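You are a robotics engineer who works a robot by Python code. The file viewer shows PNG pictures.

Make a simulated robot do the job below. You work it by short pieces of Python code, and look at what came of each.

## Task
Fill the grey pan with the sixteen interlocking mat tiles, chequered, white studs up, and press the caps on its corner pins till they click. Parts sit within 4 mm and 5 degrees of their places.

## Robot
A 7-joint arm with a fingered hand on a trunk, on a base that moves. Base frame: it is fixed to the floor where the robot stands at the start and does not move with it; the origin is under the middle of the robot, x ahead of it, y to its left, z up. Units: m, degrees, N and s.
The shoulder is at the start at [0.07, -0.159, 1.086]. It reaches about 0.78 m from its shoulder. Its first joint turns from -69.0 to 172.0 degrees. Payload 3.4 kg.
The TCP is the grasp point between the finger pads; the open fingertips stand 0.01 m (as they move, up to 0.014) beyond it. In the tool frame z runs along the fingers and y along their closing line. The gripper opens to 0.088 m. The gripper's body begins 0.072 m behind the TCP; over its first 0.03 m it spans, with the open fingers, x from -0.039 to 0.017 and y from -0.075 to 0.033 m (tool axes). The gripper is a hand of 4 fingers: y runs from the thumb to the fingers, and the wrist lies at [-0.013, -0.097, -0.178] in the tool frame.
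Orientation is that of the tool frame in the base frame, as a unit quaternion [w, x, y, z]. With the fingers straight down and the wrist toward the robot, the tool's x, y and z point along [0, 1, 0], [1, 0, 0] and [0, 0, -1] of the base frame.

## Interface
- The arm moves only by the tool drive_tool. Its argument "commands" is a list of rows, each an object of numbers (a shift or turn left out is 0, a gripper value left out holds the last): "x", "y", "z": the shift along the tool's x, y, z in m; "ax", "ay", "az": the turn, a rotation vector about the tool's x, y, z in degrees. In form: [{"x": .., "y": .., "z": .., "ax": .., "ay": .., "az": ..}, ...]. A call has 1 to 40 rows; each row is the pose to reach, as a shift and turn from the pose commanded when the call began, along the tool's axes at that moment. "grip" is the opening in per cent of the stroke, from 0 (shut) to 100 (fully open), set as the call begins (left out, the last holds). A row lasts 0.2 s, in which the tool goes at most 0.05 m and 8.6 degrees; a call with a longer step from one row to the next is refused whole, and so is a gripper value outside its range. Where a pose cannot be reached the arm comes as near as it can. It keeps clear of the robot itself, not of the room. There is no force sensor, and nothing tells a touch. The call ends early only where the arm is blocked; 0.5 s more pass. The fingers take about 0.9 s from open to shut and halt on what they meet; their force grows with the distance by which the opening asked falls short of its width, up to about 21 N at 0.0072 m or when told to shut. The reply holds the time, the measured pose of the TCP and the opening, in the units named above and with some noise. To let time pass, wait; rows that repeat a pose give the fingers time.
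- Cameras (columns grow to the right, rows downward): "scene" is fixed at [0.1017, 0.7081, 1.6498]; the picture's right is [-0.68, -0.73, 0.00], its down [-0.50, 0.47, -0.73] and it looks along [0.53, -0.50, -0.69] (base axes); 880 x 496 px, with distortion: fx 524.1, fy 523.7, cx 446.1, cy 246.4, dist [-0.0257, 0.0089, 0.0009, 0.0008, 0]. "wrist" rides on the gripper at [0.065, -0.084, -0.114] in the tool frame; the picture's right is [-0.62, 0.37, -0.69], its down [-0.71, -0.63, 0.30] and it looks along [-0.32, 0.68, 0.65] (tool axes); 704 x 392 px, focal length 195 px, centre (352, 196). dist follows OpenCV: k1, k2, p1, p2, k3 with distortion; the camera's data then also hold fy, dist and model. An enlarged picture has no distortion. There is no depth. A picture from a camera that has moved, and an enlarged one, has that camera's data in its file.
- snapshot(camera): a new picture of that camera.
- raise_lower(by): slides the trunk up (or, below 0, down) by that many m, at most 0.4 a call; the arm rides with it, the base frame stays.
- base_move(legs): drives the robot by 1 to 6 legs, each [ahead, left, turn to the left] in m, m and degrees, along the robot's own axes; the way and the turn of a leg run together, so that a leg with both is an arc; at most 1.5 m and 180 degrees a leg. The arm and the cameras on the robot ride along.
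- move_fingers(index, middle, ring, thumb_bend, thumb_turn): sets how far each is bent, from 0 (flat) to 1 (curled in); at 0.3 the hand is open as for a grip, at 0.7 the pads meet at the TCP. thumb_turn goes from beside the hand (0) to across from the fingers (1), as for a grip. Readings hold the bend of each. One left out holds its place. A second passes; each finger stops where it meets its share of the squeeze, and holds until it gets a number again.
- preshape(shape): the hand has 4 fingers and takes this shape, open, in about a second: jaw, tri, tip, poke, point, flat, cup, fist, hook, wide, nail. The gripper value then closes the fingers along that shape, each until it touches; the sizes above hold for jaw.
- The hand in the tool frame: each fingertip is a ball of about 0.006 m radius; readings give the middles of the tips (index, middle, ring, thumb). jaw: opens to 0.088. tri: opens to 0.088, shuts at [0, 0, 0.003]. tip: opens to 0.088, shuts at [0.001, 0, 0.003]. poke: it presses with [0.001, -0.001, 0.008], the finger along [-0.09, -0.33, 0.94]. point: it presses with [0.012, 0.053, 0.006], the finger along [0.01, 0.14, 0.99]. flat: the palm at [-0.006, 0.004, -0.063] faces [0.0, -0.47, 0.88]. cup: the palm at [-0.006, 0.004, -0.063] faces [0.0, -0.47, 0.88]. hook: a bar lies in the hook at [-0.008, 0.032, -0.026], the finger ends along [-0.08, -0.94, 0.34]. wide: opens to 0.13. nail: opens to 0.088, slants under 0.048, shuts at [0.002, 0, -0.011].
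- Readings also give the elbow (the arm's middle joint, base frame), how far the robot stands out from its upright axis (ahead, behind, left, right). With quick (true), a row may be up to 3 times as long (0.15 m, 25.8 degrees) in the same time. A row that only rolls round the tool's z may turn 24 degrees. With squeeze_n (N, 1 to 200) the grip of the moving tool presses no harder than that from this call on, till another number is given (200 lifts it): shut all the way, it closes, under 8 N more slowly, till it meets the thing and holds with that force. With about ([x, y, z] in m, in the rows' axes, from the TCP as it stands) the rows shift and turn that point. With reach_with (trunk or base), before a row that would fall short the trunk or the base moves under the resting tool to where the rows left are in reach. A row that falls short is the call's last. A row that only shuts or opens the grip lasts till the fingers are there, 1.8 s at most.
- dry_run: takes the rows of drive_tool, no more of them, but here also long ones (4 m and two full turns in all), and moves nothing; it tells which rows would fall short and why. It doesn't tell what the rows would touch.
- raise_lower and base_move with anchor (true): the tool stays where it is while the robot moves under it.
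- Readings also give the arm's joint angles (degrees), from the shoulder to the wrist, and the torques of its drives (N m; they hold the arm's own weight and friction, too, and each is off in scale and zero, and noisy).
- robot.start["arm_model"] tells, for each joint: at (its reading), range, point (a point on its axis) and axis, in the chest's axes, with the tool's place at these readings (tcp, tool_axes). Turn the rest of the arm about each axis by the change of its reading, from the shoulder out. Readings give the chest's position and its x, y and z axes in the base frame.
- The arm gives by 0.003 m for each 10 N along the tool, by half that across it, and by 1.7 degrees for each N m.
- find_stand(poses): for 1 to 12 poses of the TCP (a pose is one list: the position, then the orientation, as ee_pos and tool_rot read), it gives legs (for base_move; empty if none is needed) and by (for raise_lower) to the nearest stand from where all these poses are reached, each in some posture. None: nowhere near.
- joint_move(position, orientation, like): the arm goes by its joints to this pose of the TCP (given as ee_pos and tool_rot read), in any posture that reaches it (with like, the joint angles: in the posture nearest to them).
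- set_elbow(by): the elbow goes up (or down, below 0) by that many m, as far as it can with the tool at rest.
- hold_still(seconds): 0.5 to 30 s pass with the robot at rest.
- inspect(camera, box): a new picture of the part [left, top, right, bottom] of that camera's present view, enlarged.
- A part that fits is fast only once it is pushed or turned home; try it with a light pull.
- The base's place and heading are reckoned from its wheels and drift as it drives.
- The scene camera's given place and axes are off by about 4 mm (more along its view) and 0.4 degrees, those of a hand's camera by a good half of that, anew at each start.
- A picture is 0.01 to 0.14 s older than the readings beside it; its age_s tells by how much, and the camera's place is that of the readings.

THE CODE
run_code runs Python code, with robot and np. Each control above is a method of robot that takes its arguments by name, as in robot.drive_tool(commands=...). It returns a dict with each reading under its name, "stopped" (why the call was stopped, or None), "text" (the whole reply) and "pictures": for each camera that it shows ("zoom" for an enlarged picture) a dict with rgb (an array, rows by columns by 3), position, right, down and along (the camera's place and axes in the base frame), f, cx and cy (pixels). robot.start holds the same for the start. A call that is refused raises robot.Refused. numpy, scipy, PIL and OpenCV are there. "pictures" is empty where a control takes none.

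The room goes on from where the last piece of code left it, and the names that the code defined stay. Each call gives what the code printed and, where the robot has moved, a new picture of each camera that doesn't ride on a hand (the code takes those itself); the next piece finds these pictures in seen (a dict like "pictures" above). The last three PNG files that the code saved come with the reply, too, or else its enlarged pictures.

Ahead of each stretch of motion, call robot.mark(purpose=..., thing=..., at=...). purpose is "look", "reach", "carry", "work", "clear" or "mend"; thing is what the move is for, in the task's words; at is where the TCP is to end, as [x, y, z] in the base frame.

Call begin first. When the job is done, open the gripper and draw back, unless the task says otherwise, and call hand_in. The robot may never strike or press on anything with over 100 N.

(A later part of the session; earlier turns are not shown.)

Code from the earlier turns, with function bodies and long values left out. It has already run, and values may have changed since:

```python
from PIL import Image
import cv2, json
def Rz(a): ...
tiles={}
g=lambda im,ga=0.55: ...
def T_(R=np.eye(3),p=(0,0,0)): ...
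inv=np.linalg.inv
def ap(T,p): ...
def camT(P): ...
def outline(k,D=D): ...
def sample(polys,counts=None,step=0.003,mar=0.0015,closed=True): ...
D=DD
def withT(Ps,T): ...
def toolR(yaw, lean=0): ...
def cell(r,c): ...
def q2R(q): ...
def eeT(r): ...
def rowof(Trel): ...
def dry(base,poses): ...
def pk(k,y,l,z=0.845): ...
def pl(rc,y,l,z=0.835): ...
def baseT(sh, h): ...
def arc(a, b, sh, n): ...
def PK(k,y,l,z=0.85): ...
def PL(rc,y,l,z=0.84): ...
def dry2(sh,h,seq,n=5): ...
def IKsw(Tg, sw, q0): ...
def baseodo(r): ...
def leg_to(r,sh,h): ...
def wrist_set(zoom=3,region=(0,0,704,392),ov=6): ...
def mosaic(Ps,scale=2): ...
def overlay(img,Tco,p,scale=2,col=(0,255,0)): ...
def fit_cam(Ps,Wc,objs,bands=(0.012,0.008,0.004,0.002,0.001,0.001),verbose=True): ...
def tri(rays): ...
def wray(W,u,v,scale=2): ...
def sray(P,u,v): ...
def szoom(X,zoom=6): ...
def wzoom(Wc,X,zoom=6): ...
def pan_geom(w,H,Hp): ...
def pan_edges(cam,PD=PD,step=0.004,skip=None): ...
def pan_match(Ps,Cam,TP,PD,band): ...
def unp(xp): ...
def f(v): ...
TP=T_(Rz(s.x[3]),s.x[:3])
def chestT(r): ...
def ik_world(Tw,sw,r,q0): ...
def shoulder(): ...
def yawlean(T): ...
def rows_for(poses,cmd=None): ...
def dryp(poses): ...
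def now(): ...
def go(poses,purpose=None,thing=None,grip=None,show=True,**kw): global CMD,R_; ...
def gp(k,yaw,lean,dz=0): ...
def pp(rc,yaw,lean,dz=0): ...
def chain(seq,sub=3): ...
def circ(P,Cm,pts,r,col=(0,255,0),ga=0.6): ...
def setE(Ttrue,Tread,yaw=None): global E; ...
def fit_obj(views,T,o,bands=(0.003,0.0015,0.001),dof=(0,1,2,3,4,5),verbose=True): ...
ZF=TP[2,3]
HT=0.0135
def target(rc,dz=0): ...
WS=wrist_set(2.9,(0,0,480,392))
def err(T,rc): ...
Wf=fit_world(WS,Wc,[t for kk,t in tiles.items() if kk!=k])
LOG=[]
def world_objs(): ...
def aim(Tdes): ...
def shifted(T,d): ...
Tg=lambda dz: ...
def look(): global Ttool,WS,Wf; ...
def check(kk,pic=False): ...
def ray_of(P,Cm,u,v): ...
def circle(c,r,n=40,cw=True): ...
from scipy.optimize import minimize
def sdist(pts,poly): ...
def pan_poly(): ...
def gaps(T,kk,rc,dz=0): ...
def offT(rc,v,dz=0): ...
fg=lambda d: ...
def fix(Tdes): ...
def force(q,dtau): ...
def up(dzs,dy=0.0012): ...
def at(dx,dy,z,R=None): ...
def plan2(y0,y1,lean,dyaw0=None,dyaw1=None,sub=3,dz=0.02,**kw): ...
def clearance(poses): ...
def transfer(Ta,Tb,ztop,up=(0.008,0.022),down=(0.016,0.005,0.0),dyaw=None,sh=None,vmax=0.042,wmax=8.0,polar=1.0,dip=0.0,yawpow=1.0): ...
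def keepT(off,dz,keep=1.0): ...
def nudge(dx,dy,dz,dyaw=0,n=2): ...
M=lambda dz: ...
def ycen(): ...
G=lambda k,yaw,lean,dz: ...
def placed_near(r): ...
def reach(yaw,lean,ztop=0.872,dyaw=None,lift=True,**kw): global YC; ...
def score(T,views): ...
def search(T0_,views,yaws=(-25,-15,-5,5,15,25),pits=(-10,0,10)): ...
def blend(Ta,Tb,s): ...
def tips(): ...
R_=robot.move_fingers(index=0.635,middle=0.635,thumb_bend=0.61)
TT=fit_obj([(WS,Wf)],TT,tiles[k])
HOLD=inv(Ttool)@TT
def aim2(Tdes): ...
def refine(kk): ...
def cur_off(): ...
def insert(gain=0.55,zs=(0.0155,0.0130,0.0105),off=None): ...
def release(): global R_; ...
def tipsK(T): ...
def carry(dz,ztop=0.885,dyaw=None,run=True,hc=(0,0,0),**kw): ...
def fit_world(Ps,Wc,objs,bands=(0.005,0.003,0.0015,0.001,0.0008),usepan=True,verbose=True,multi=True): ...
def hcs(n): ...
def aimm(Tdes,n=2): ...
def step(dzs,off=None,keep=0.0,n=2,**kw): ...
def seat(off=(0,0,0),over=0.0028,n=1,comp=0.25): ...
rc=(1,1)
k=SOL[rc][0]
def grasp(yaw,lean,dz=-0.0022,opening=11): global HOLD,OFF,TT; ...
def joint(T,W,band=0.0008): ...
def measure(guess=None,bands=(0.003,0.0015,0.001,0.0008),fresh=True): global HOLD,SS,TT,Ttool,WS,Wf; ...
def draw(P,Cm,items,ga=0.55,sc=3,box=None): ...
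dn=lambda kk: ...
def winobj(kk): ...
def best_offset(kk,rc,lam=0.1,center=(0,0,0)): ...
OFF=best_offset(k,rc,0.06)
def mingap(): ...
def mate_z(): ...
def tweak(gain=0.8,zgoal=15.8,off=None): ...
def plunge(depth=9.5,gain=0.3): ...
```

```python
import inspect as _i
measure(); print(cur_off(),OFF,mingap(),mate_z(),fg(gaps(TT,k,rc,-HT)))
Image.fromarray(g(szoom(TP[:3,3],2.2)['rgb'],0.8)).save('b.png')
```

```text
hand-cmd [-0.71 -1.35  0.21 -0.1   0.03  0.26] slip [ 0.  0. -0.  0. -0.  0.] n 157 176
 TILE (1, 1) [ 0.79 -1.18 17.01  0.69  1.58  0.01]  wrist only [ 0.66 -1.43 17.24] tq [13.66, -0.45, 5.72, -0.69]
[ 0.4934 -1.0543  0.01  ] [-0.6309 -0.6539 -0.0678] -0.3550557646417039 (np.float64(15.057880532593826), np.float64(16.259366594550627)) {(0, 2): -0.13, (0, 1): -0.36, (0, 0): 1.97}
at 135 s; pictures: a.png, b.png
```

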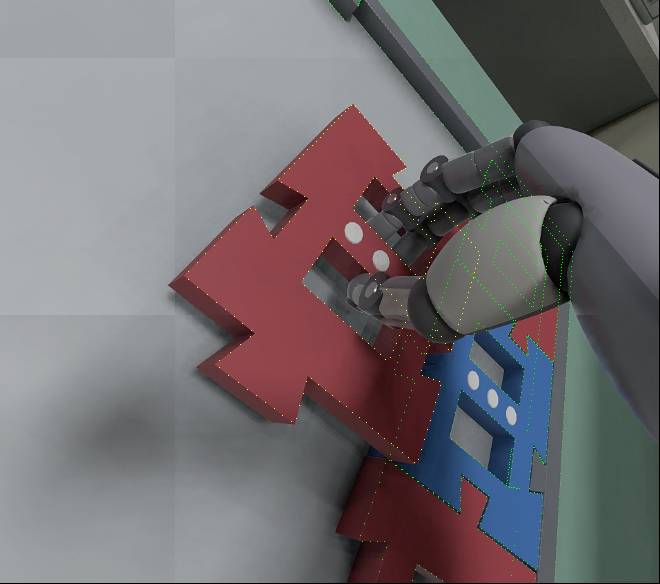

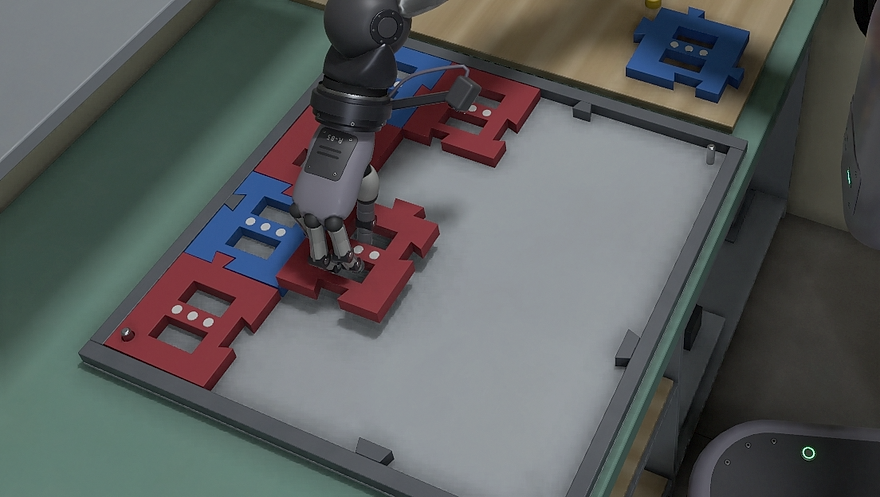

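```python
tweak(0.85); print(fg(gaps(TT,k,rc,-HT)))
```

```text
hand-cmd [-0.24 -0.98  0.25 -0.11  0.05  0.29] slip [-0.07  0.18 -0.21  0.82  0.27 -1.27] n 161 176
 TILE (1, 1) [-0.71 -0.3  17.32  1.49  1.88 -1.3 ]  wrist only [-0.85 -0.6  17.59] tq [13.77, -0.07, 5.58, -0.34]
  d [-0.96  0.34  0.  ] now [-1.06 -0.01 -1.3 ] gap -0.02 mate z [14.4 17. ]
{(0, 2): 2.26, (0, 1): -0.02, (0, 0): 2.1}
at 136 s; pictures: scene, a.png
```

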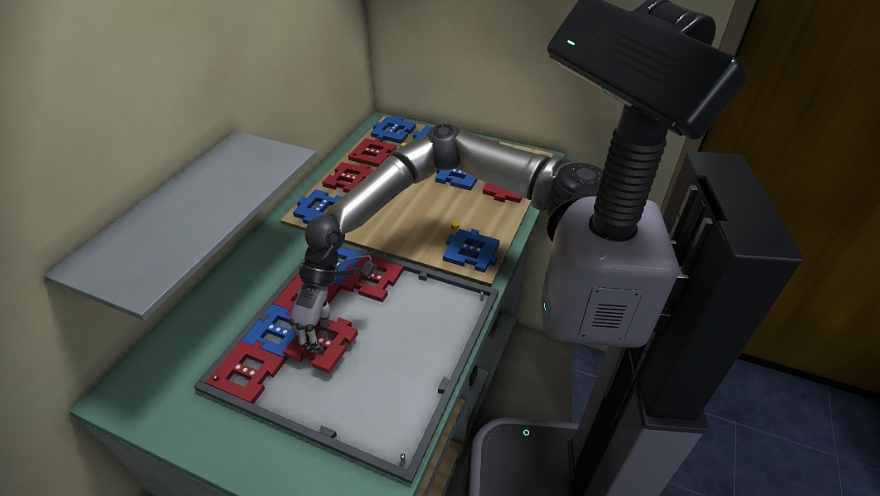

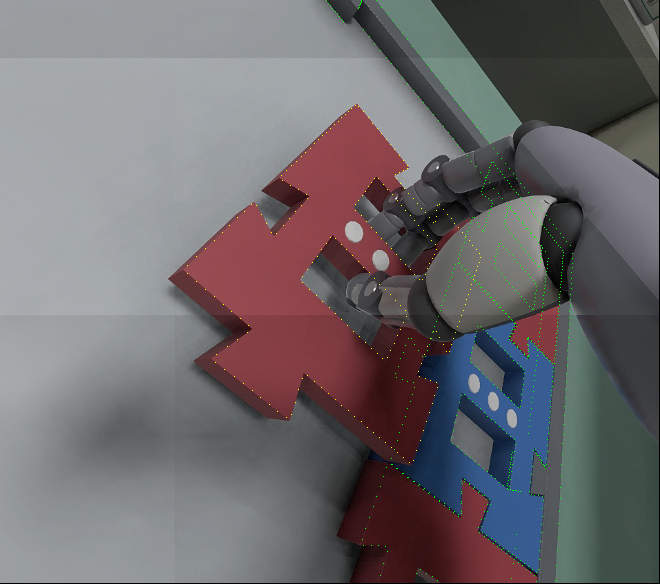

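```python
tweak(0.7,zgoal=15.2); print(fg(gaps(TT,k,rc,-HT)))
```

```text
hand-cmd [ 0.05 -0.72  0.5  -0.07 -0.08  0.1 ] slip [ 0.01  0.07  0.24 -0.09 -0.29  1.45] n 159 176
 TILE (1, 1) [-0.7  -0.43 17.87  1.38  1.44  1.2 ]  wrist only [-0.89 -0.63 18.12] tq [12.88, -0.04, 6.05, -0.9]
  d [ 0.3  -0.45  0.86] now [-0.97 -0.17  1.2 ] gap -1.00 mate z [15.4 17.9]
{(0, 2): 1.84, (0, 1): -1.0, (0, 0): 2.6}
at 136 s; pictures: scene, a.png
```

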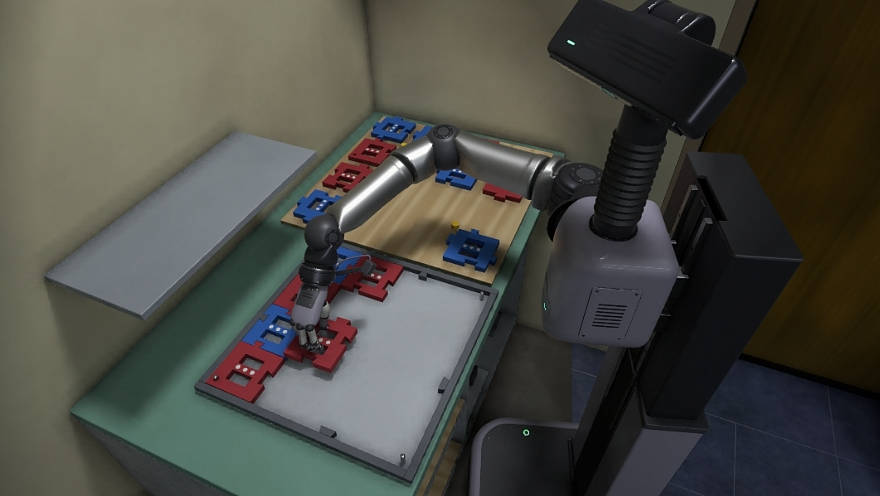

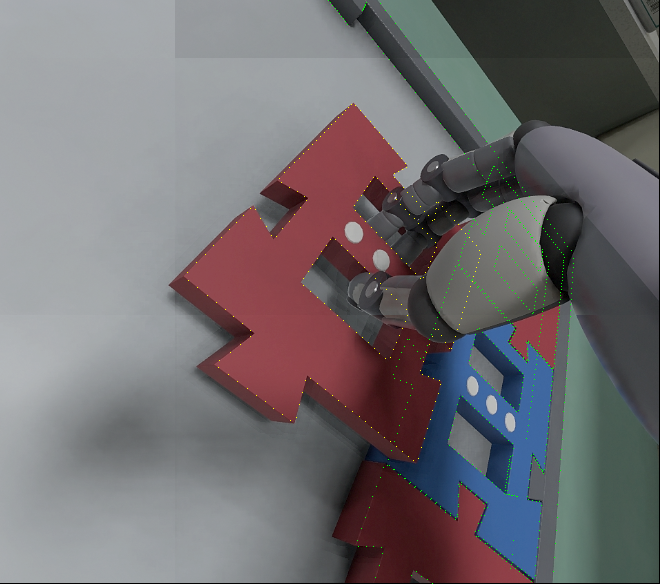

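```python
for l in LOG[-14:]:
    r=l['r']; print(r['t'],r['bend'],r['grip_width'],(np.array(r['fingertips'])[[0,1,3]]*1e3).round(1).tolist())
print(R_['text'])
print(tipsK(TT))
```

```text
120.3 [0.62, 0.63, 1.0, 0.59, 1.0] 0.0201 [[6.0, 14.1, 3.3], [-8.8, 13.3, 3.7], [-3.4, -17.9, 2.2]]
121.1 [0.65, 0.66, 0.96, 0.63, 1.0] 0.0142 [[7.7, 11.0, 2.7], [-7.6, 10.5, 2.8], [-0.3, -13.0, 1.8]]
126.3 [0.66, 0.67, 1.0, 0.63, 1.0] 0.0127 [[7.1, 9.5, 3.2], [-7.4, 9.8, 3.6], [-0.9, -13.9, 2.2]]
127.3 [0.66, 0.67, 1.0, 0.63, 1.0] 0.0112 [[7.1, 9.5, 3.2], [-7.4, 9.8, 3.6], [-0.9, -14.1, 3.1]]
128.8 [0.66, 0.67, 1.0, 0.63, 1.0] 0.0126 [[8.4, 11.5, 2.6], [-7.4, 9.8, 3.6], [-0.6, -14.2, 1.8]]
130.0 [0.65, 0.67, 1.0, 0.63, 1.0] 0.012 [[8.4, 11.5, 2.6], [-7.4, 9.8, 3.6], [-1.6, -14.1, 2.0]]
131.0 [0.65, 0.67, 1.0, 0.63, 1.0] 0.0122 [[6.8, 11.1, 2.9], [-7.4, 9.8, 3.6], [-1.6, -14.1, 2.0]]
132.5 [0.66, 0.67, 1.0, 0.63, 1.0] 0.0118 [[8.3, 9.5, 3.2], [-7.4, 9.8, 3.6], [-0.5, -14.7, 2.3]]
133.1 [0.66, 0.67, 1.0, 0.63, 1.0] 0.0119 [[6.8, 10.3, 3.3], [-7.1, 10.2, 2.7], [-0.3, -14.4, 2.4]]
133.8 [0.66, 0.67, 1.0, 0.63, 1.0] 0.0119 [[6.8, 10.3, 3.3], [-8.6, 9.4, 3.0], [0.2, -15.3, 1.4]]
134.7 [0.66, 0.66, 1.0, 0.63, 1.0] 0.0107 [[9.3, 9.7, 2.6], [-8.6, 9.4, 3.0], [-1.0, -14.9, 3.5]]
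134.7 [0.66, 0.66, 1.0, 0.63, 1.0] 0.0107 [[9.3, 9.7, 2.6], [-8.6, 9.4, 3.0], [-1.0, -14.9, 3.5]]
135.5 [0.65, 0.66, 0.99, 0.64, 1.0] 0.0106 [[7.0, 10.9, 3.1], [-8.6, 9.4, 3.0], [-0.5, -15.5, 3.4]]
136.2 [0.66, 0.67, 1.0, 0.63, 1.0] 0.0112 [[7.8, 9.7, 2.6], [-8.2, 10.0, 3.4], [-1.0, -14.1, 3.2]]
t: 136.2
ee_pos: [0.69, 0.4785, 0.855]
tool_rot: [-0.022, -0.222, 0.975, 0.015]
grip_width: 0.0112
shape: tri
bend: [0.66, 0.67, 1.0, 0.63, 1.0]
fingertips: [[0.0078, 0.0097, 0.0026], [-0.0082, 0.01, 0.0034], [-0.0208, -0.0055, -0.0536], [-0.001, -0.0141, 0.0032]]
joint angles: [92.7, 33.1, 76.1, 86.1, -64.8, -43.9, -32.1]
joint torques: [12.88, -0.04, 6.05, -0.9, 0.57, 0.48, 0.0]
elbow: [0.7437, 0.1175, 1.0856]
joints allow a turn about the tool's z of: [20.0, -90.0]
trunk travel left (down, up): [-0.702, 0.138]
robot x, y, heading: [0.3125, 0.1224, 41.5]
stands out: [0.568, 0.247, 0.265, 0.369]
chest position: [0.3135, 0.1081, 1.0839]
chest axes: [[0.7477, 0.664, 0.0073], [-0.6641, 0.7476, 0.0091], [0.0005, -0.0117, 0.9999]]
[[7.0, 11.0, 1.4], [-8.9, 11.3, 2.8], [-1.7, -12.8, 3.3]]
at 136 s; pictures: none, as the robot has not moved
```

```python
print((HOLD[:3,3]*1e3).round(1))
for i in range(2):
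    R_=robot.hold_still(seconds=0.5); measure(); print(R_['bend'],cur_off().round(2))
```

```text
[ 0.8 -1.2  0.5]
 hand-cmd [ 0.02 -0.77  0.46 -0.11 -0.04  0.07] slip [-0.09 -0.01  0.05  0.02 -0.14 -0.19] n 157 177
 TILE (1, 1) [-0.74 -0.49 17.97  1.44  1.34  1.04]  wrist only [-0.87 -0.7  18.17] tq [13.22, -0.23, 5.75, -0.48]
[0.66, 0.67, 1.0, 0.63, 1.0] [-1.   -0.22  1.04]
 hand-cmd [ 0.01 -0.77  0.5  -0.11 -0.04  0.07] slip [-0.05  0.02 -0.01 -0.02 -0.01 -0.16] n 158 176
 TILE (1, 1) [-0.78 -0.47 17.92  1.42  1.34  0.88]  wrist only [-0.93 -0.71 18.16] tq [13.37, -0.48, 5.78, -0.58]
[0.66, 0.67, 1.0, 0.63, 1.0] [-1.04 -0.21  0.88]
at 137 s; pictures: scene, a.png
```

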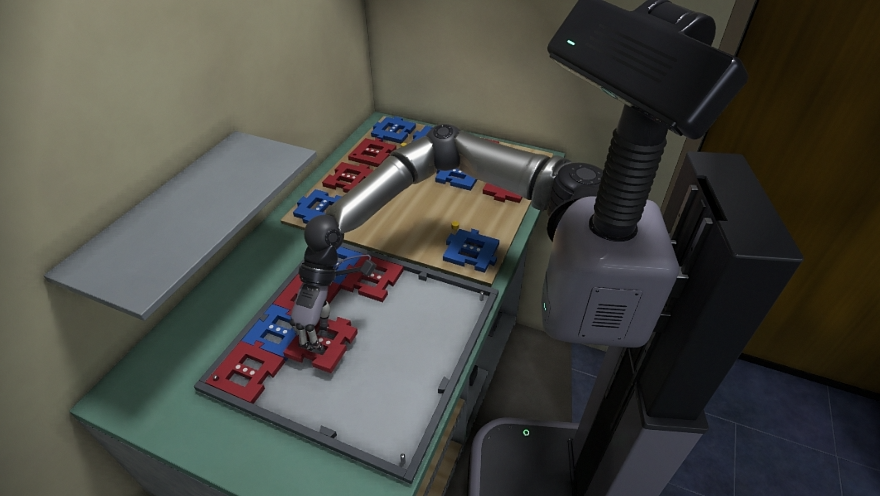

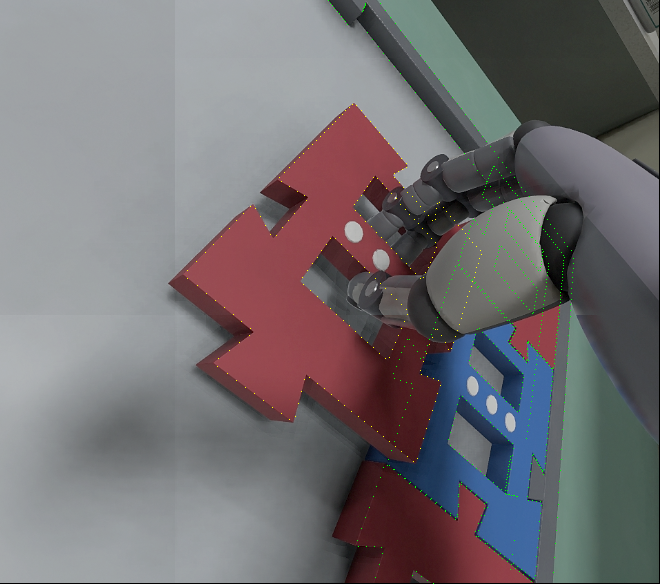

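```python
def best_xy(yaw,kk=None,r=None):
    kk=kk or k; r=r or rc
    def cost(v):
        gg=np.array(list(gaps(offT(r,[v[0],v[1],yaw]),kk,r).values())+[0.002])*1e3
        return np.log(np.exp(-gg*12).sum())/12+0.03*((v-OFF[:2])**2).sum()
    st=OFF[:2]; s=minimize(cost,st,method='Nelder-Mead',options=dict(initial_simplex=np.vstack([np.zeros(2),0.4*np.eye(2)])+st,xatol=0.01,fatol=0.001))
    return s.x,min(gaps(offT(r,[*s.x,yaw]),kk,r).values())*1e3
for y in (-1.5,-1,-0.5,0,0.5,0.7,1,1.5): print(y,*[np.round(v,2) for v in best_xy(y)])
print('map X rows / Y cols at yaw 0')
for x in np.arange(0.5,-2.6,-0.5): print(x,[round(min(gaps(offT(rc,[x,y,0]),k,rc).values())*1e3,1) for y in np.arange(0.75,-2.1,-0.25)])
print((outline(k,D)[:,:2]*1e3).round(1).tolist(), D)
```

```text
-1.5 [-1.37  0.39] 0.03
-1 [-1.12  0.02] 0.19
-0.5 [-0.86 -0.34] 0.36
0 [-0.66 -0.7 ] 0.51
0.5 [-0.27 -0.83] 0.45
0.7 [-0.43 -1.02] 0.44
1 [-0.65 -1.29] 0.41
1.5 [-1.04 -1.76] 0.37
map X rows / Y cols at yaw 0
0.5 [np.float64(-0.6), np.float64(-0.6), np.float64(-0.6), np.float64(-0.6), np.float64(-0.4), np.float64(-0.2), np.float64(-0.2), np.float64(-0.3), np.float64(-0.6), np.float64(-0.6), np.float64(-0.6), np.float64(-0.6)]
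0.0 [np.float64(-0.6), np.float64(-0.4), np.float64(-0.2), np.float64(-0.1), np.float64(-0.1), np.float64(-0.1), np.float64(-0.1), np.float64(-0.1), np.float64(-0.1), np.float64(-0.1), np.float64(-0.3), np.float64(-0.5)]
-0.5 [np.float64(-0.8), np.float64(-0.6), np.float64(-0.3), np.float64(-0.1), np.float64(0.1), np.float64(0.4), np.float64(0.4), np.float64(0.3), np.float64(0.0), np.float64(-0.2), np.float64(-0.4), np.float64(-0.7)]
-1.0 [np.float64(-1.0), np.float64(-0.7), np.float64(-0.5), np.float64(-0.3), np.float64(-0.0), np.float64(0.2), np.float64(0.4), np.float64(0.1), np.float64(-0.1), np.float64(-0.3), np.float64(-0.6), np.float64(-0.8)]
-1.5 [np.float64(-1.1), np.float64(-0.9), np.float64(-0.7), np.float64(-0.4), np.float64(-0.2), np.float64(0.1), np.float64(0.2), np.float64(-0.0), np.float64(-0.3), np.float64(-0.5), np.float64(-0.7), np.float64(-1.0)]
-2.0 [np.float64(-1.3), np.float64(-1.1), np.float64(-0.8), np.float64(-0.6), np.float64(-0.3), np.float64(-0.1), np.float64(0.1), np.float64(-0.2), np.float64(-0.4), np.float64(-0.7), np.float64(-0.9), np.float64(-1.1)]
-2.5 [np.float64(-1.5), np.float64(-1.2), np.float64(-1.0), np.float64(-0.7), np.float64(-0.5), np.float64(-0.3), np.float64(-0.1), np.float64(-0.3), np.float64(-0.6), np.float64(-0.8), np.float64(-1.1), np.float64(-1.3)]
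[[49.6, 49.6], [49.6, -7.6], [37.7, -3.5], [37.7, -24.5], [49.6, -20.4], [49.6, -49.6], [-3.5, -49.6], [0.5, -61.7], [-28.6, -61.7], [-24.5, -49.6], [-49.6, -49.6], [-49.6, -20.4], [-37.7, -24.5], [-37.7, -3.5], [-49.6, -7.6], [-49.6, 49.6], [-11.4, 49.6], [-15.5, 37.7], [15.5, 37.7], [11.4, 49.6]] {'a': np.float64(0.049647163699323614), 'tn': np.float64(0.011008330629969554), 'th': np.float64(0.019068583985687726), 'td': np.float64(0.012004087809445365), 'sn': np.float64(0.012833403004501722), 'sh': np.float64(0.0209545327837619), 'sd': np.float64(0.01197963641071397), 'wide': np.float64(0.010023260869002595), 'off': np.float64(0.014015024034270475), 'bar': np.float64(0.0079491008806594), 'wo': np.float64(0.029051981533005585), 'wl': np.float64(0.022061771476761066), 'H': 0.014}
at 137 s; pictures: none, as the robot has not moved
```

```python
def goal_now(tol=0.13):
    c=cur_off(); m0=min(gaps(offT(rc,OFF),k,rc).values())*1e3
    for f in (0,0.5,1.0):
        y=c[2]+f*(OFF[2]-c[2]); xy,m=best_xy(y)
        if m>m0-tol: break
    return np.r_[xy,y]
def plunge(depth=9.5,gain=0.3):
    d=(np.r_[best_xy(cur_off()[2])[0],0]-cur_off())*gain; dz=depth-mate_z()[1]
    go([shifted(now(),np.array([d[0],d[1],dz])*1e-3)],'carry','mat tile',show=False); measure(); print('  plunged: now',cur_off().round(2),'gap %.2f'%mingap(),'mate z',np.round(mate_z(),1))
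    return mate_z()[1]<12.8
gl=goal_now(); print(gl); tweak(0.9,zgoal=15.0,off=gl)
if mingap()>0.2: print(plunge(depth=10.5))
```

```text
[-0.5647 -1.1838  0.88  ]
 hand-cmd [ 0.11 -0.37  0.3  -0.11 -0.05  0.06] slip [ 0.01  0.02 -0.04  0.   -0.01  0.  ] n 159 177
 TILE (1, 1) [-0.46 -0.94 18.09  1.42  1.32  0.9 ]  wrist only [-0.61 -1.21 18.37] tq [13.43, -0.08, 5.89, -0.82]
  d [ 0.42 -0.88  0.  ] now [-0.71 -0.67  0.9 ] gap -0.24 mate z [15.7 18.2]
at 138 s; pictures: scene, a.png
```

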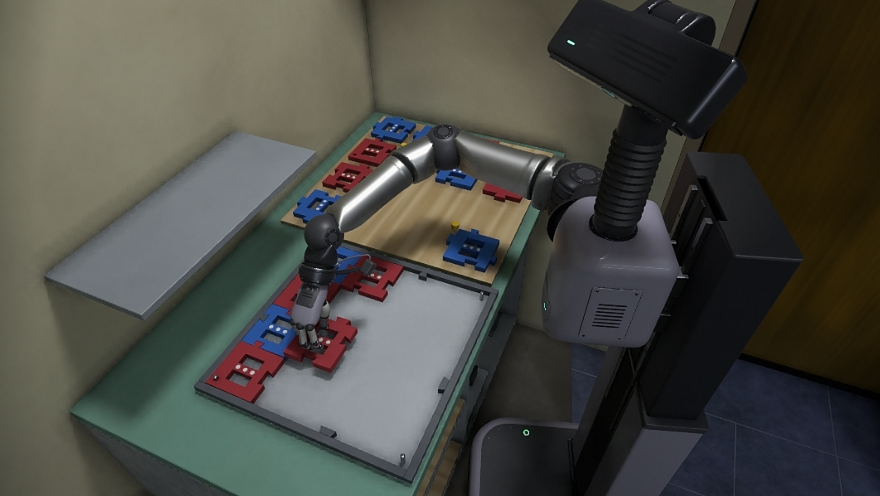

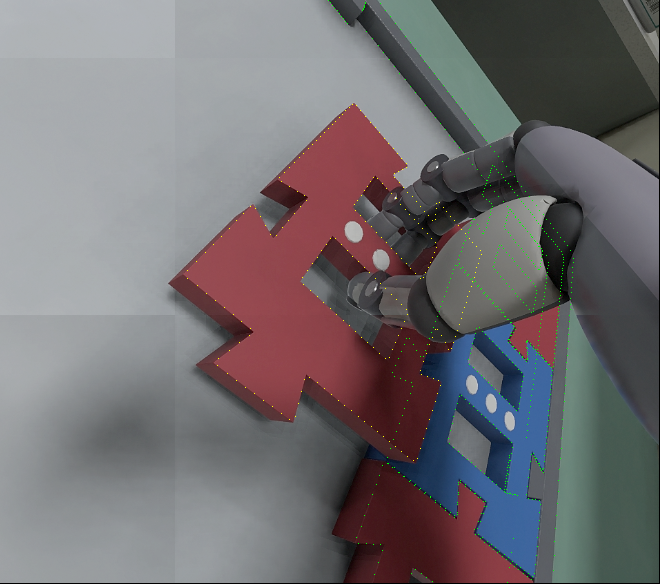

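```python
gl=goal_now(); print(gl); tweak(1.0,zgoal=14.3,off=gl)
if mingap()>0.2: print(plunge(depth=10.5))
```

```text
[-0.5925 -1.2135  0.9   ]
 hand-cmd [-0.29 -0.44 -0.19 -0.12 -0.06  0.04] slip [-0.   -0.02  0.03 -0.    0.   -0.01] n 159 177
 TILE (1, 1) [ 0.07 -1.57 17.58  1.42  1.31  0.9 ]  wrist only [-0.07 -1.83 17.83] tq [12.82, 0.02, 5.74, -0.79]
  d [ 0.12 -0.54  0.  ] now [-0.18 -1.31  0.9 ] gap 0.11 mate z [15.2 17.7]
at 138 s; pictures: scene, a.png
```

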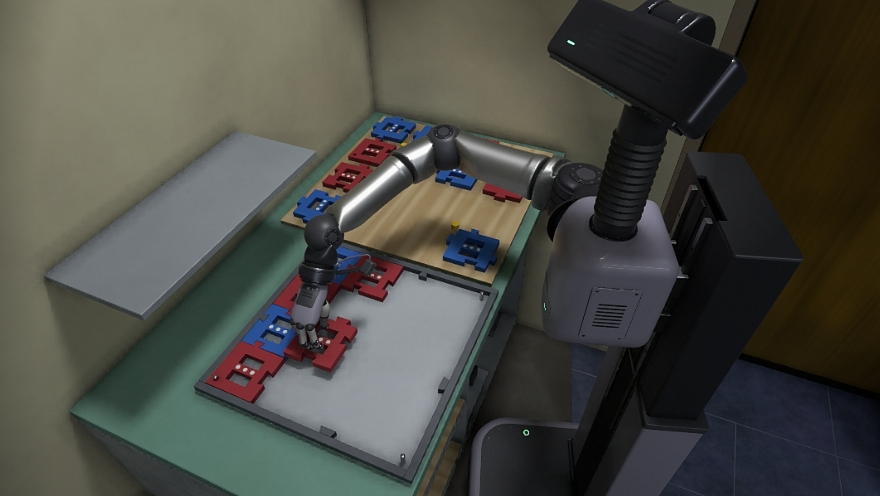

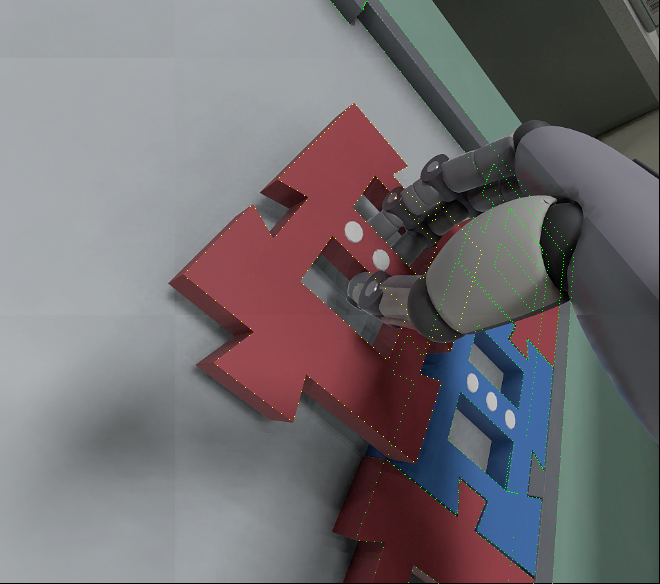

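```python
def plunge(depth=10.5,gain=0.9):
    d=(np.r_[best_xy(cur_off()[2])[0],0]-cur_off())*gain; z0,z1=mate_z(); dz=depth-z1
    go([shifted(now(),np.array([d[0],d[1],z])*1e-3) for z in (min(0,14.4-z0),dz)],'carry','mat tile',show=False); measure(); print('  plunged: now',cur_off().round(2),'gap %.2f'%mingap(),'mate z',np.round(mate_z(),1))
    return mate_z()[1]<12.8
print(plunge())
```

```text
hand-cmd [-0.09 -0.74  1.78 -0.13 -0.09  0.03] slip [-0.9   0.37 -0.42 -1.75 -9.55 -0.72] n 154 176
 TILE (1, 1) [-1.48 -1.36  8.01 -0.24 -8.28  0.09]  wrist only [-1.67 -1.63  8.27] tq [13.48, 0.37, 5.36, -0.69]
  plunged: now [ 0.07 -1.41  0.09] gap -0.08 mate z [13.6 15.5]
False
at 139 s; pictures: scene, a.png
```

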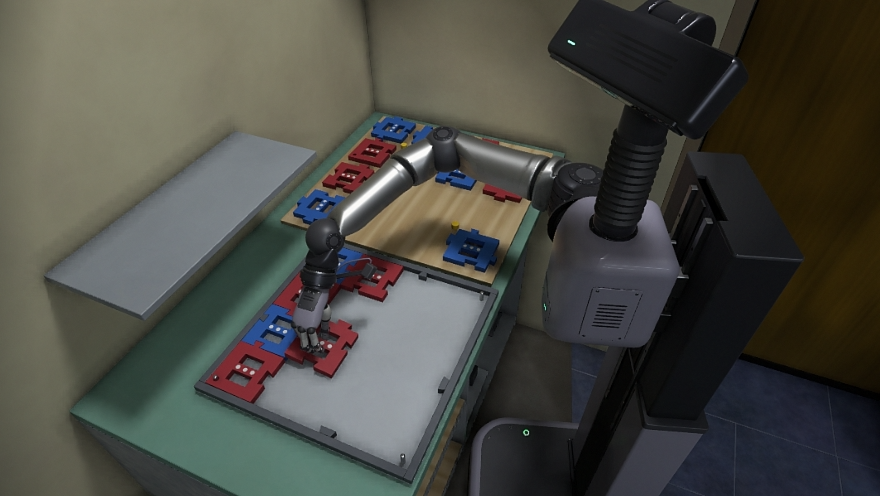

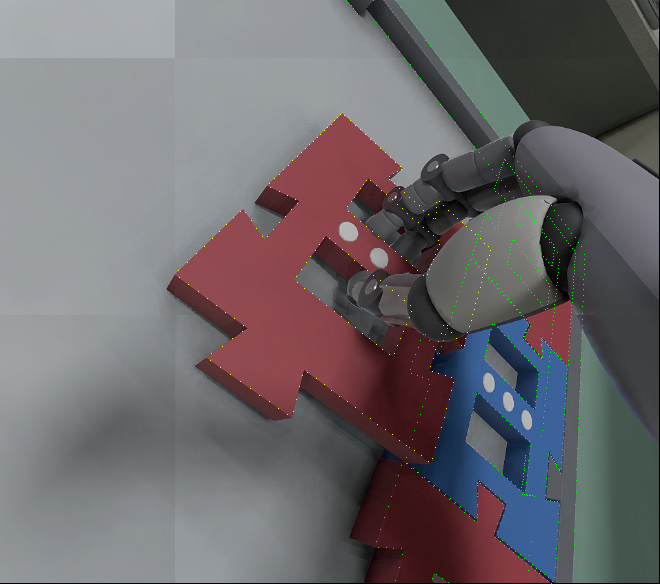

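```python
kb=[a for a,t in tiles.items() if t.get('rc')==(0,1)][0]
ob=ap(tiles[kb]['T'],outline(kb,D)); print(((ob-target(rc)[:3,3])*1e3).round(1)[ob[:,0]<target(rc)[0,3]+0.052].tolist())
orr=ap(TT,outline(k,D)-[0,0,HT]); print(((orr-target(rc)[:3,3])*1e3).round(1)[orr[:,0]>target(rc)[0,3]+0.03].tolist())
Xj=ob[ob[:,0]<target(rc)[0,3]+0.045].mean(0)+[0.005,0,0]
w=wzoom(Wf,Xj,6); Image.fromarray(g(w['rgb'],0.5)).save('a.png')
s=szoom(Xj,6); Image.fromarray(g(s['rgb'],0.6)).save('b.png')
```

```text
[[49.6, 49.0, 0.0], [50.3, -50.3, 0.0], [50.1, -20.2, 0.0], [38.1, -24.3, 0.0], [38.0, -5.2, 0.0], [50.0, -9.2, 0.0]]
[[49.5, 48.3, 1.6], [49.6, -8.9, 1.8], [37.7, -4.9, 0.1], [37.8, -25.8, 0.2], [49.6, -21.8, 1.9], [49.7, -51.0, 2.0]]
at 139 s; pictures: a.png, b.png
```

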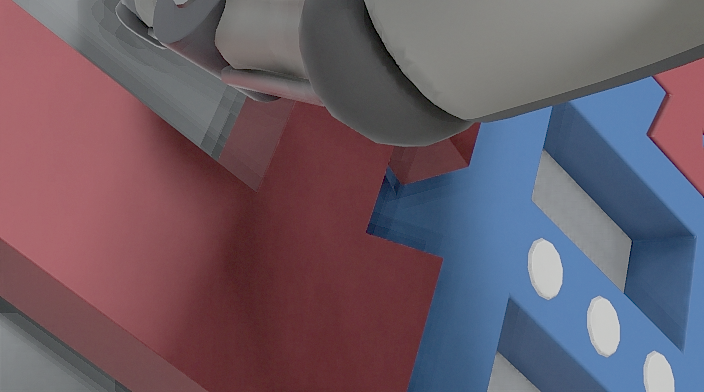

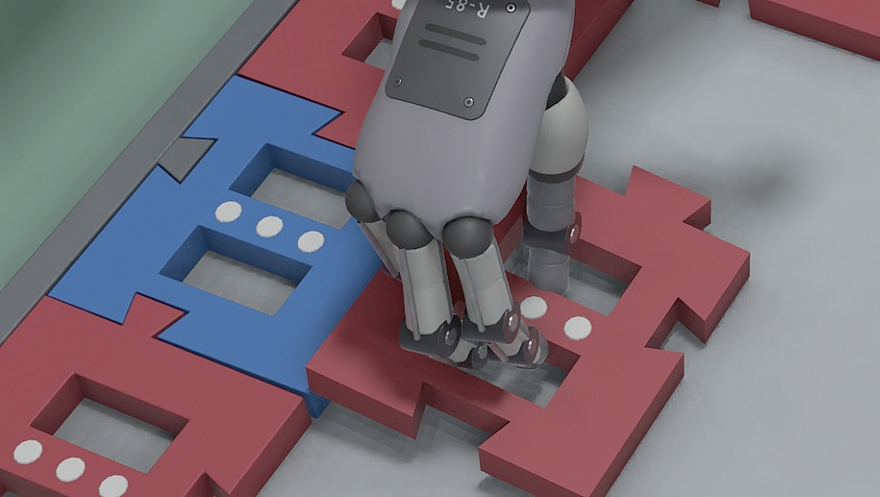

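```python
def projz(pic,Wc,X):
    # zoomed wrist picture: its axes relative to the camera's
    C=camT(WS[0]); return None
print({a:(b if not hasattr(b,'shape') or b.size<10 else b.shape) for a,b in w.items()}); print({a:(b if not hasattr(b,'shape') or b.size<10 else b.shape) for a,b in WS[0].items()})
def pz(pic,Wc,X):
    pc=ap(inv(Wc),X); return pc[:,:2]/pc[:,2:]*pic['f']+[pic['cx'],pic['cy']]
def show_lines(pic,Wc,polys,box,sc,gam=0.5,name='a.png'):
    im=g(pic['rgb'],gam)[box[1]:box[3],box[0]:box[2]]; im=cv2.resize(im,None,fx=sc,fy=sc,interpolation=cv2.INTER_CUBIC); im0=im.copy()
    for P,col in polys:
        u=(pz(pic,Wc,P)-box[:2])*sc-.5
        cv2.polylines(im,[np.round(u*16).astype(np.int32)],True,col,1,cv2.LINE_AA,4)
    Image.fromarray(np.hstack([im0,im])).save(name)
show_lines(w,Wf,[(ob,(0,255,0)),(orr,(255,255,0)),(ap(TT,outline(k,D)),(255,255,255))],(340,110,520,290),4)
```

```text
{'position': array([0.6745, 0.3713, 0.9587]), 'right': array([0.4344, 0.5873, 0.683 ]), 'down': array([ 0.9   , -0.2526, -0.3554]), 'along': array([-0.0362,  0.769 , -0.6383]), 'f': 1167.7, 'cx': 290.5, 'cy': -303.0, 'age_s': 0.026, 'rgb': (392, 704, 3)}
{'position': array([0.6745, 0.3713, 0.9587]), 'right': array([0.4344, 0.5873, 0.683 ]), 'down': array([ 0.9   , -0.2526, -0.3554]), 'along': array([-0.0362,  0.769 , -0.6383]), 'f': 564.1, 'cx': 1020.6, 'cy': 568.3, 'age_s': 0.026, 'rgb': (392, 704, 3)}
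at 139 s; pictures: a.png
```

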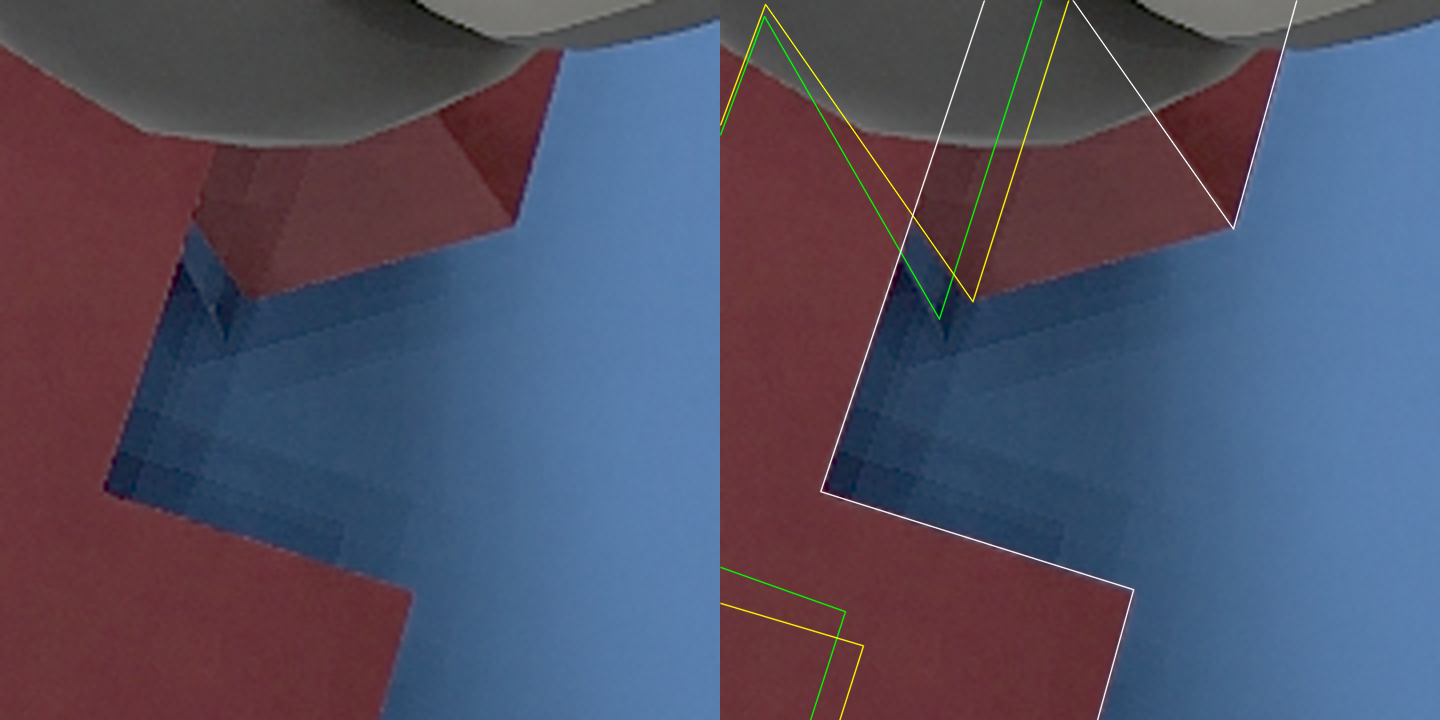

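```python
print(tipsK(TT),(HOLD[:3,3]*1e3).round(1))
def edge_state():
    orr=ap(TT,outline(k,D)-[0,0,HT]); return ((orr-target(rc)[:3,3])*1e3).round(1)[orr[:,0]>target(rc)[0,3]+0.03].tolist()
go([shifted(now(),np.array([-0.8,1.3,0.0])*1e-3)],'carry','mat tile',show=False); measure(); print(cur_off().round(2),mingap(),mate_z(),tipsK(TT)); print(edge_state())
```

```text
[[6.2, 12.3, 1.9], [-10.0, 10.9, 2.4], [-1.8, -13.2, 2.8]] [ 1.9 -0.8  0.9]
 hand-cmd [-0.05 -1.43  1.18 -0.15 -0.08  0.06] slip [ 0.29 -0.15  0.23 -0.42  1.22 -0.47] n 157 175
 TILE (1, 1) [-2.03 -0.91  8.86 -0.62 -7.05 -0.45]  wrist only [-2.24 -1.09  9.09] tq [13.38, -0.91, 5.55, -0.19]
[-0.7  -1.03 -0.45] -0.21191644450713654 (np.float64(13.623904121973673), np.float64(15.555696588434031)) [[6.7, 12.4, 3.1], [-9.7, 11.1, 2.7], [-1.9, -13.6, 2.2]]
[[49.3, 48.2, 1.0], [48.8, -9.0, 1.6], [37.0, -4.9, 0.1], [36.8, -25.8, 0.3], [48.7, -21.9, 1.8], [48.5, -51.1, 2.1]]
at 140 s; pictures: scene, a.png
```

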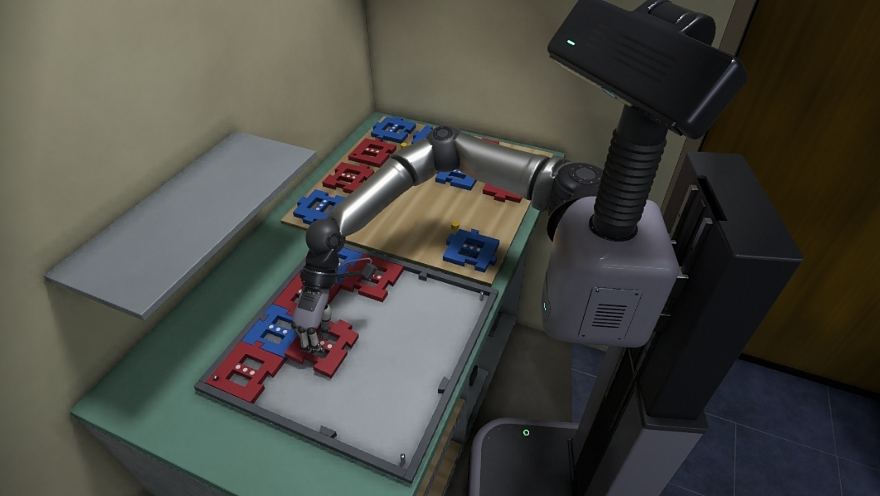

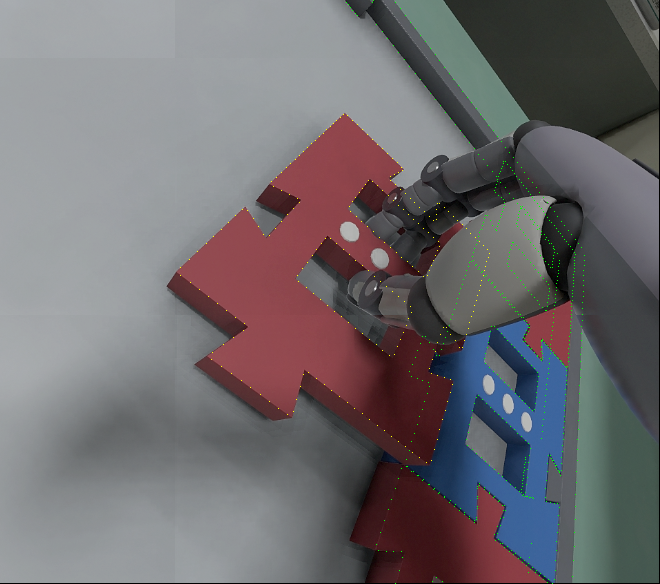

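```python
go([shifted(now(),np.array([0.2,1.5,-0.3])*1e-3)],'carry','mat tile',show=False); measure(); print(cur_off().round(2),mingap(),mate_z(),tipsK(TT)); print(edge_state())
```

```text
hand-cmd [-0.18 -1.38  1.34 -0.12 -0.05  0.06] slip [-0.12 -0.42 -0.58  0.3  -1.61 -1.22] n 157 176
 TILE (1, 1) [-1.75  0.22  7.81 -0.28 -8.64 -1.64]  wrist only [-1.87 -0.01  8.03] tq [13.19, -0.73, 5.61, -0.52]
[-0.13  0.14 -1.64] -0.6397243771597831 (np.float64(13.631263918318481), np.float64(15.550927058569863)) [[6.7, 12.5, 1.3], [-9.0, 11.7, 1.7], [-2.1, -13.5, 3.1]]
[[50.8, 48.4, 1.8], [49.1, -8.9, 1.9], [37.4, -4.5, 0.1], [36.8, -25.4, 0.2], [48.7, -21.7, 2.0], [47.9, -50.9, 2.1]]
at 141 s; pictures: scene, a.png
```

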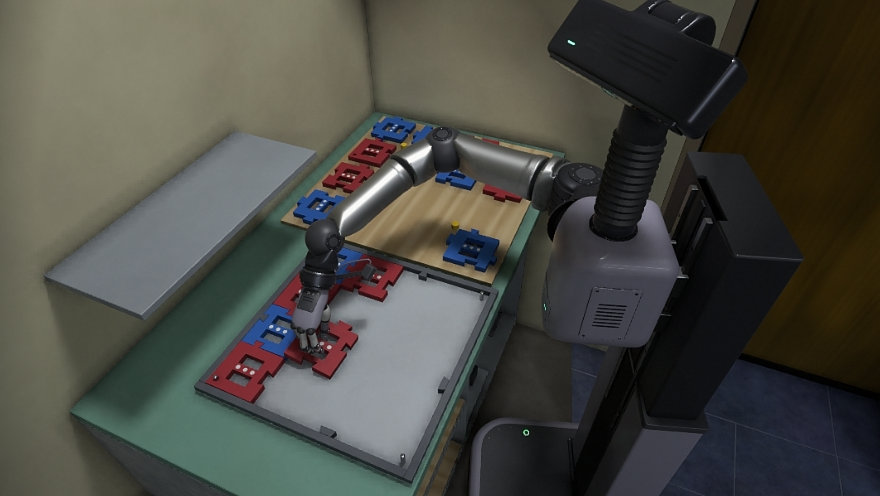

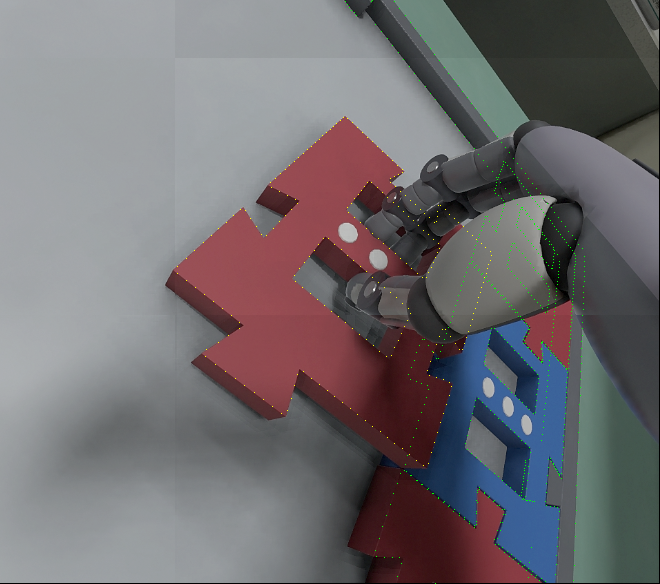

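```python
orr=ap(TT,outline(k,D)-[0,0,HT]); w=wzoom(Wf,Xj,6)
u=pz(w,Wf,Xj[None])[0]; print(u)
show_lines(w,Wf,[(ob,(0,255,0)),(orr,(255,255,0)),(ap(TT,outline(k,D)),(255,255,255))],(340,110,520,290),4,gam=0.45)
```

```text
[352.1967 195.9739]
at 141 s; pictures: a.png
```

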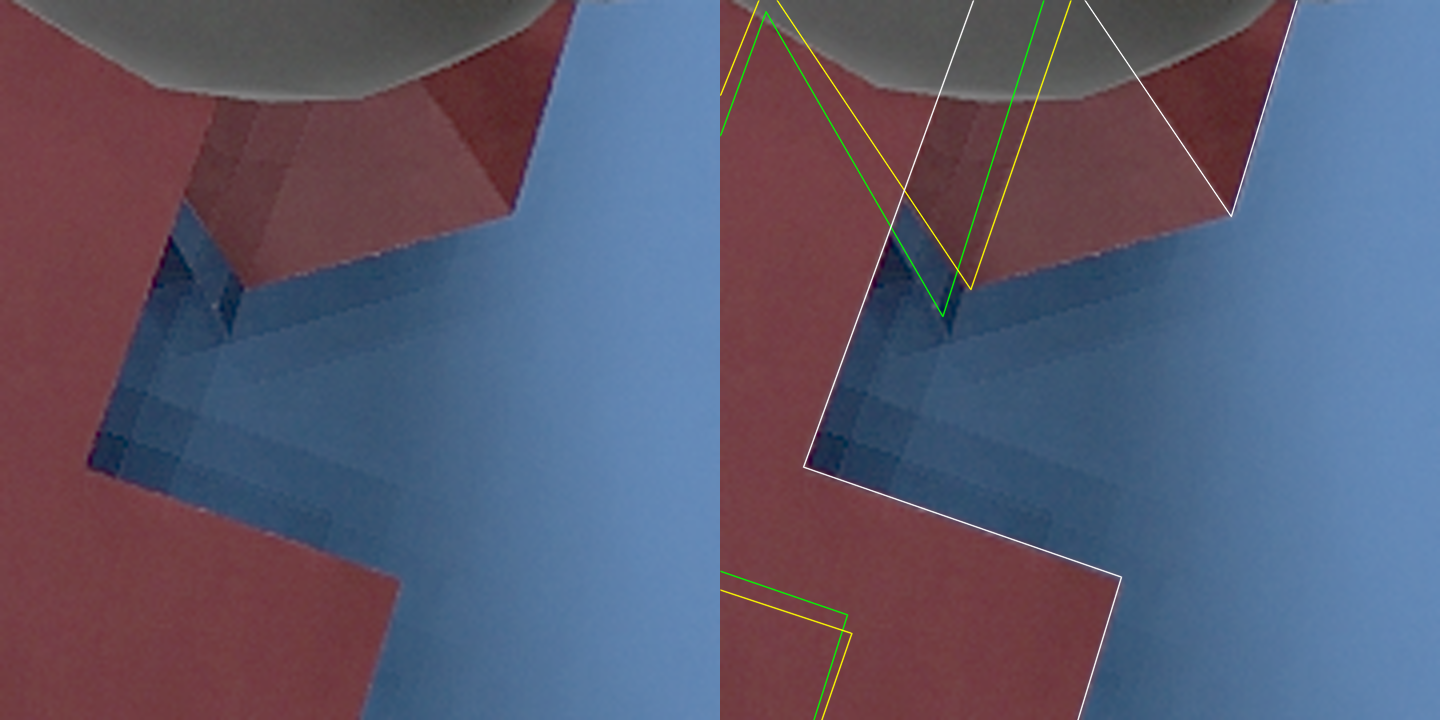

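```python
p=TT[:3,3]; M=T_(p=p+np.array([-0.3,-0.3,0.3])*1e-3)@T_(Rz(np.radians(2.2)))@T_(p=-p)
go([M@now()],'carry','mat tile',show=False); measure(); print(cur_off().round(2),mingap(),mate_z(),tipsK(TT)); print(edge_state())
```

```text
hand-cmd [ 0.33 -0.35  1.43 -0.22 -0.1   0.28] slip [0.   0.08 0.03 0.17 0.48 1.1 ] n 158 176
 TILE (1, 1) [-2.65  1.    8.1   0.06 -8.2   1.44]  wrist only [-2.76  0.75  8.34] tq [12.94, -0.72, 5.83, -0.89]
[-1.11  1.03  1.44] -2.290369766905667 (np.float64(13.617137862201423), np.float64(15.355615150953517)) [[6.6, 10.3, 1.1], [-8.8, 11.9, 1.8], [-2.1, -13.5, 3.2]]
[[47.2, 51.9, 1.8], [48.6, -5.3, 1.8], [36.6, -1.6, 0.1], [37.2, -22.5, 0.1], [48.9, -18.2, 1.8], [49.6, -47.4, 1.9]]
at 142 s; pictures: scene, a.png
```

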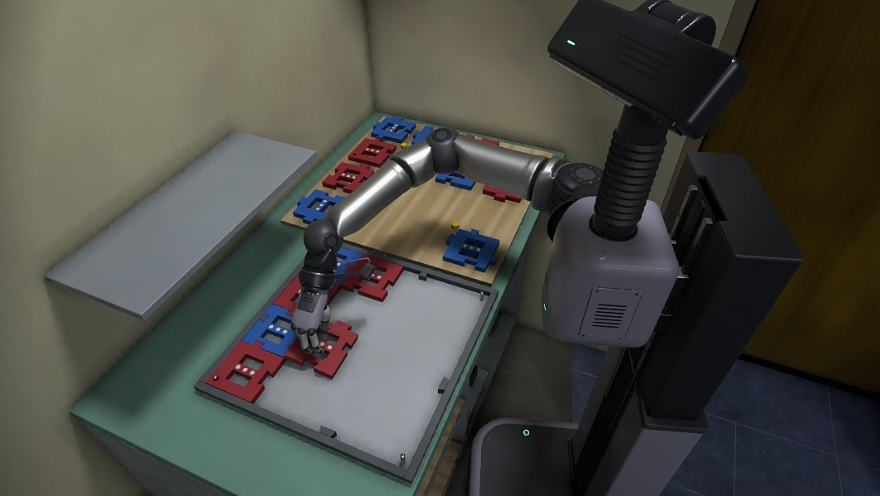

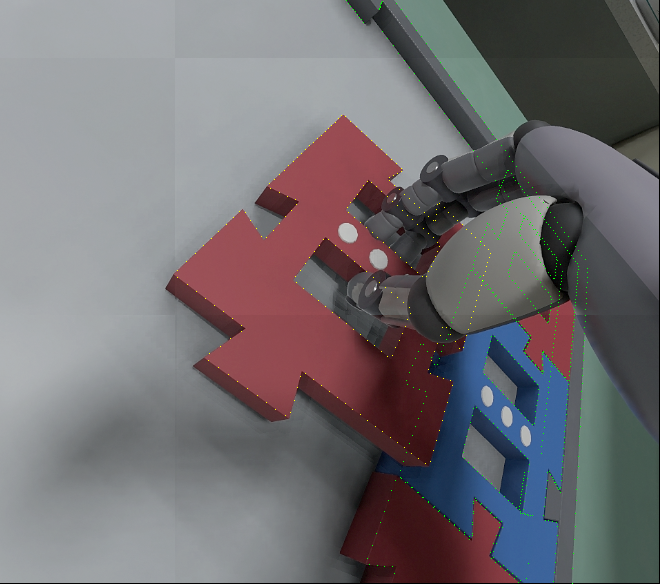

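```python
orr=ap(TT,outline(k,D)-[0,0,HT]); w=wzoom(Wf,Xj,6)
show_lines(w,Wf,[(ob,(0,255,0)),(orr,(255,255,0)),(ap(TT,outline(k,D)),(255,255,255))],(330,100,510,280),4,gam=0.45)
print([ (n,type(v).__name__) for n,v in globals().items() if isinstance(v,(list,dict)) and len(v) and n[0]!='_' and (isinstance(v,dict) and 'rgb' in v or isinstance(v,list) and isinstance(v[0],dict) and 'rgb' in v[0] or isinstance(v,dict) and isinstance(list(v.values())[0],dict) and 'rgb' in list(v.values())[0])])
import os; print(os.listdir('.'))
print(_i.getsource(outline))
```

```text
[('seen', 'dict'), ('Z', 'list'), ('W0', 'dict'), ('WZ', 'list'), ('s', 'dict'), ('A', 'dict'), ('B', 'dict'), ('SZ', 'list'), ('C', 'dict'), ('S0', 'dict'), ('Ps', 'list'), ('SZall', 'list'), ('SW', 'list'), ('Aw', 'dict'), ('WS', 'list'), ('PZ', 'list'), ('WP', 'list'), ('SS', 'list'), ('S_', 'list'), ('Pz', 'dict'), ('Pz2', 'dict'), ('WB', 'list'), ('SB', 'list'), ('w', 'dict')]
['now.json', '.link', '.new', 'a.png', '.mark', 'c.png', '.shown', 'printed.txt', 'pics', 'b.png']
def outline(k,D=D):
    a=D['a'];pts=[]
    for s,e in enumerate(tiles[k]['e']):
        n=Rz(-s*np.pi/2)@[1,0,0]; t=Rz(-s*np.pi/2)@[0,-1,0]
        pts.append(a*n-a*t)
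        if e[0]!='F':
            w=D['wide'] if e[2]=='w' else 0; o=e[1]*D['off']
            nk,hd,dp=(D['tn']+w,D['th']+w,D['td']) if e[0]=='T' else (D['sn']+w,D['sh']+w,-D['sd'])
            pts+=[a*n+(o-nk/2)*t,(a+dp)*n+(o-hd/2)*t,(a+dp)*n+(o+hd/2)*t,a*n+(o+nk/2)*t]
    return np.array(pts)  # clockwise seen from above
at 142 s; pictures: a.png
```

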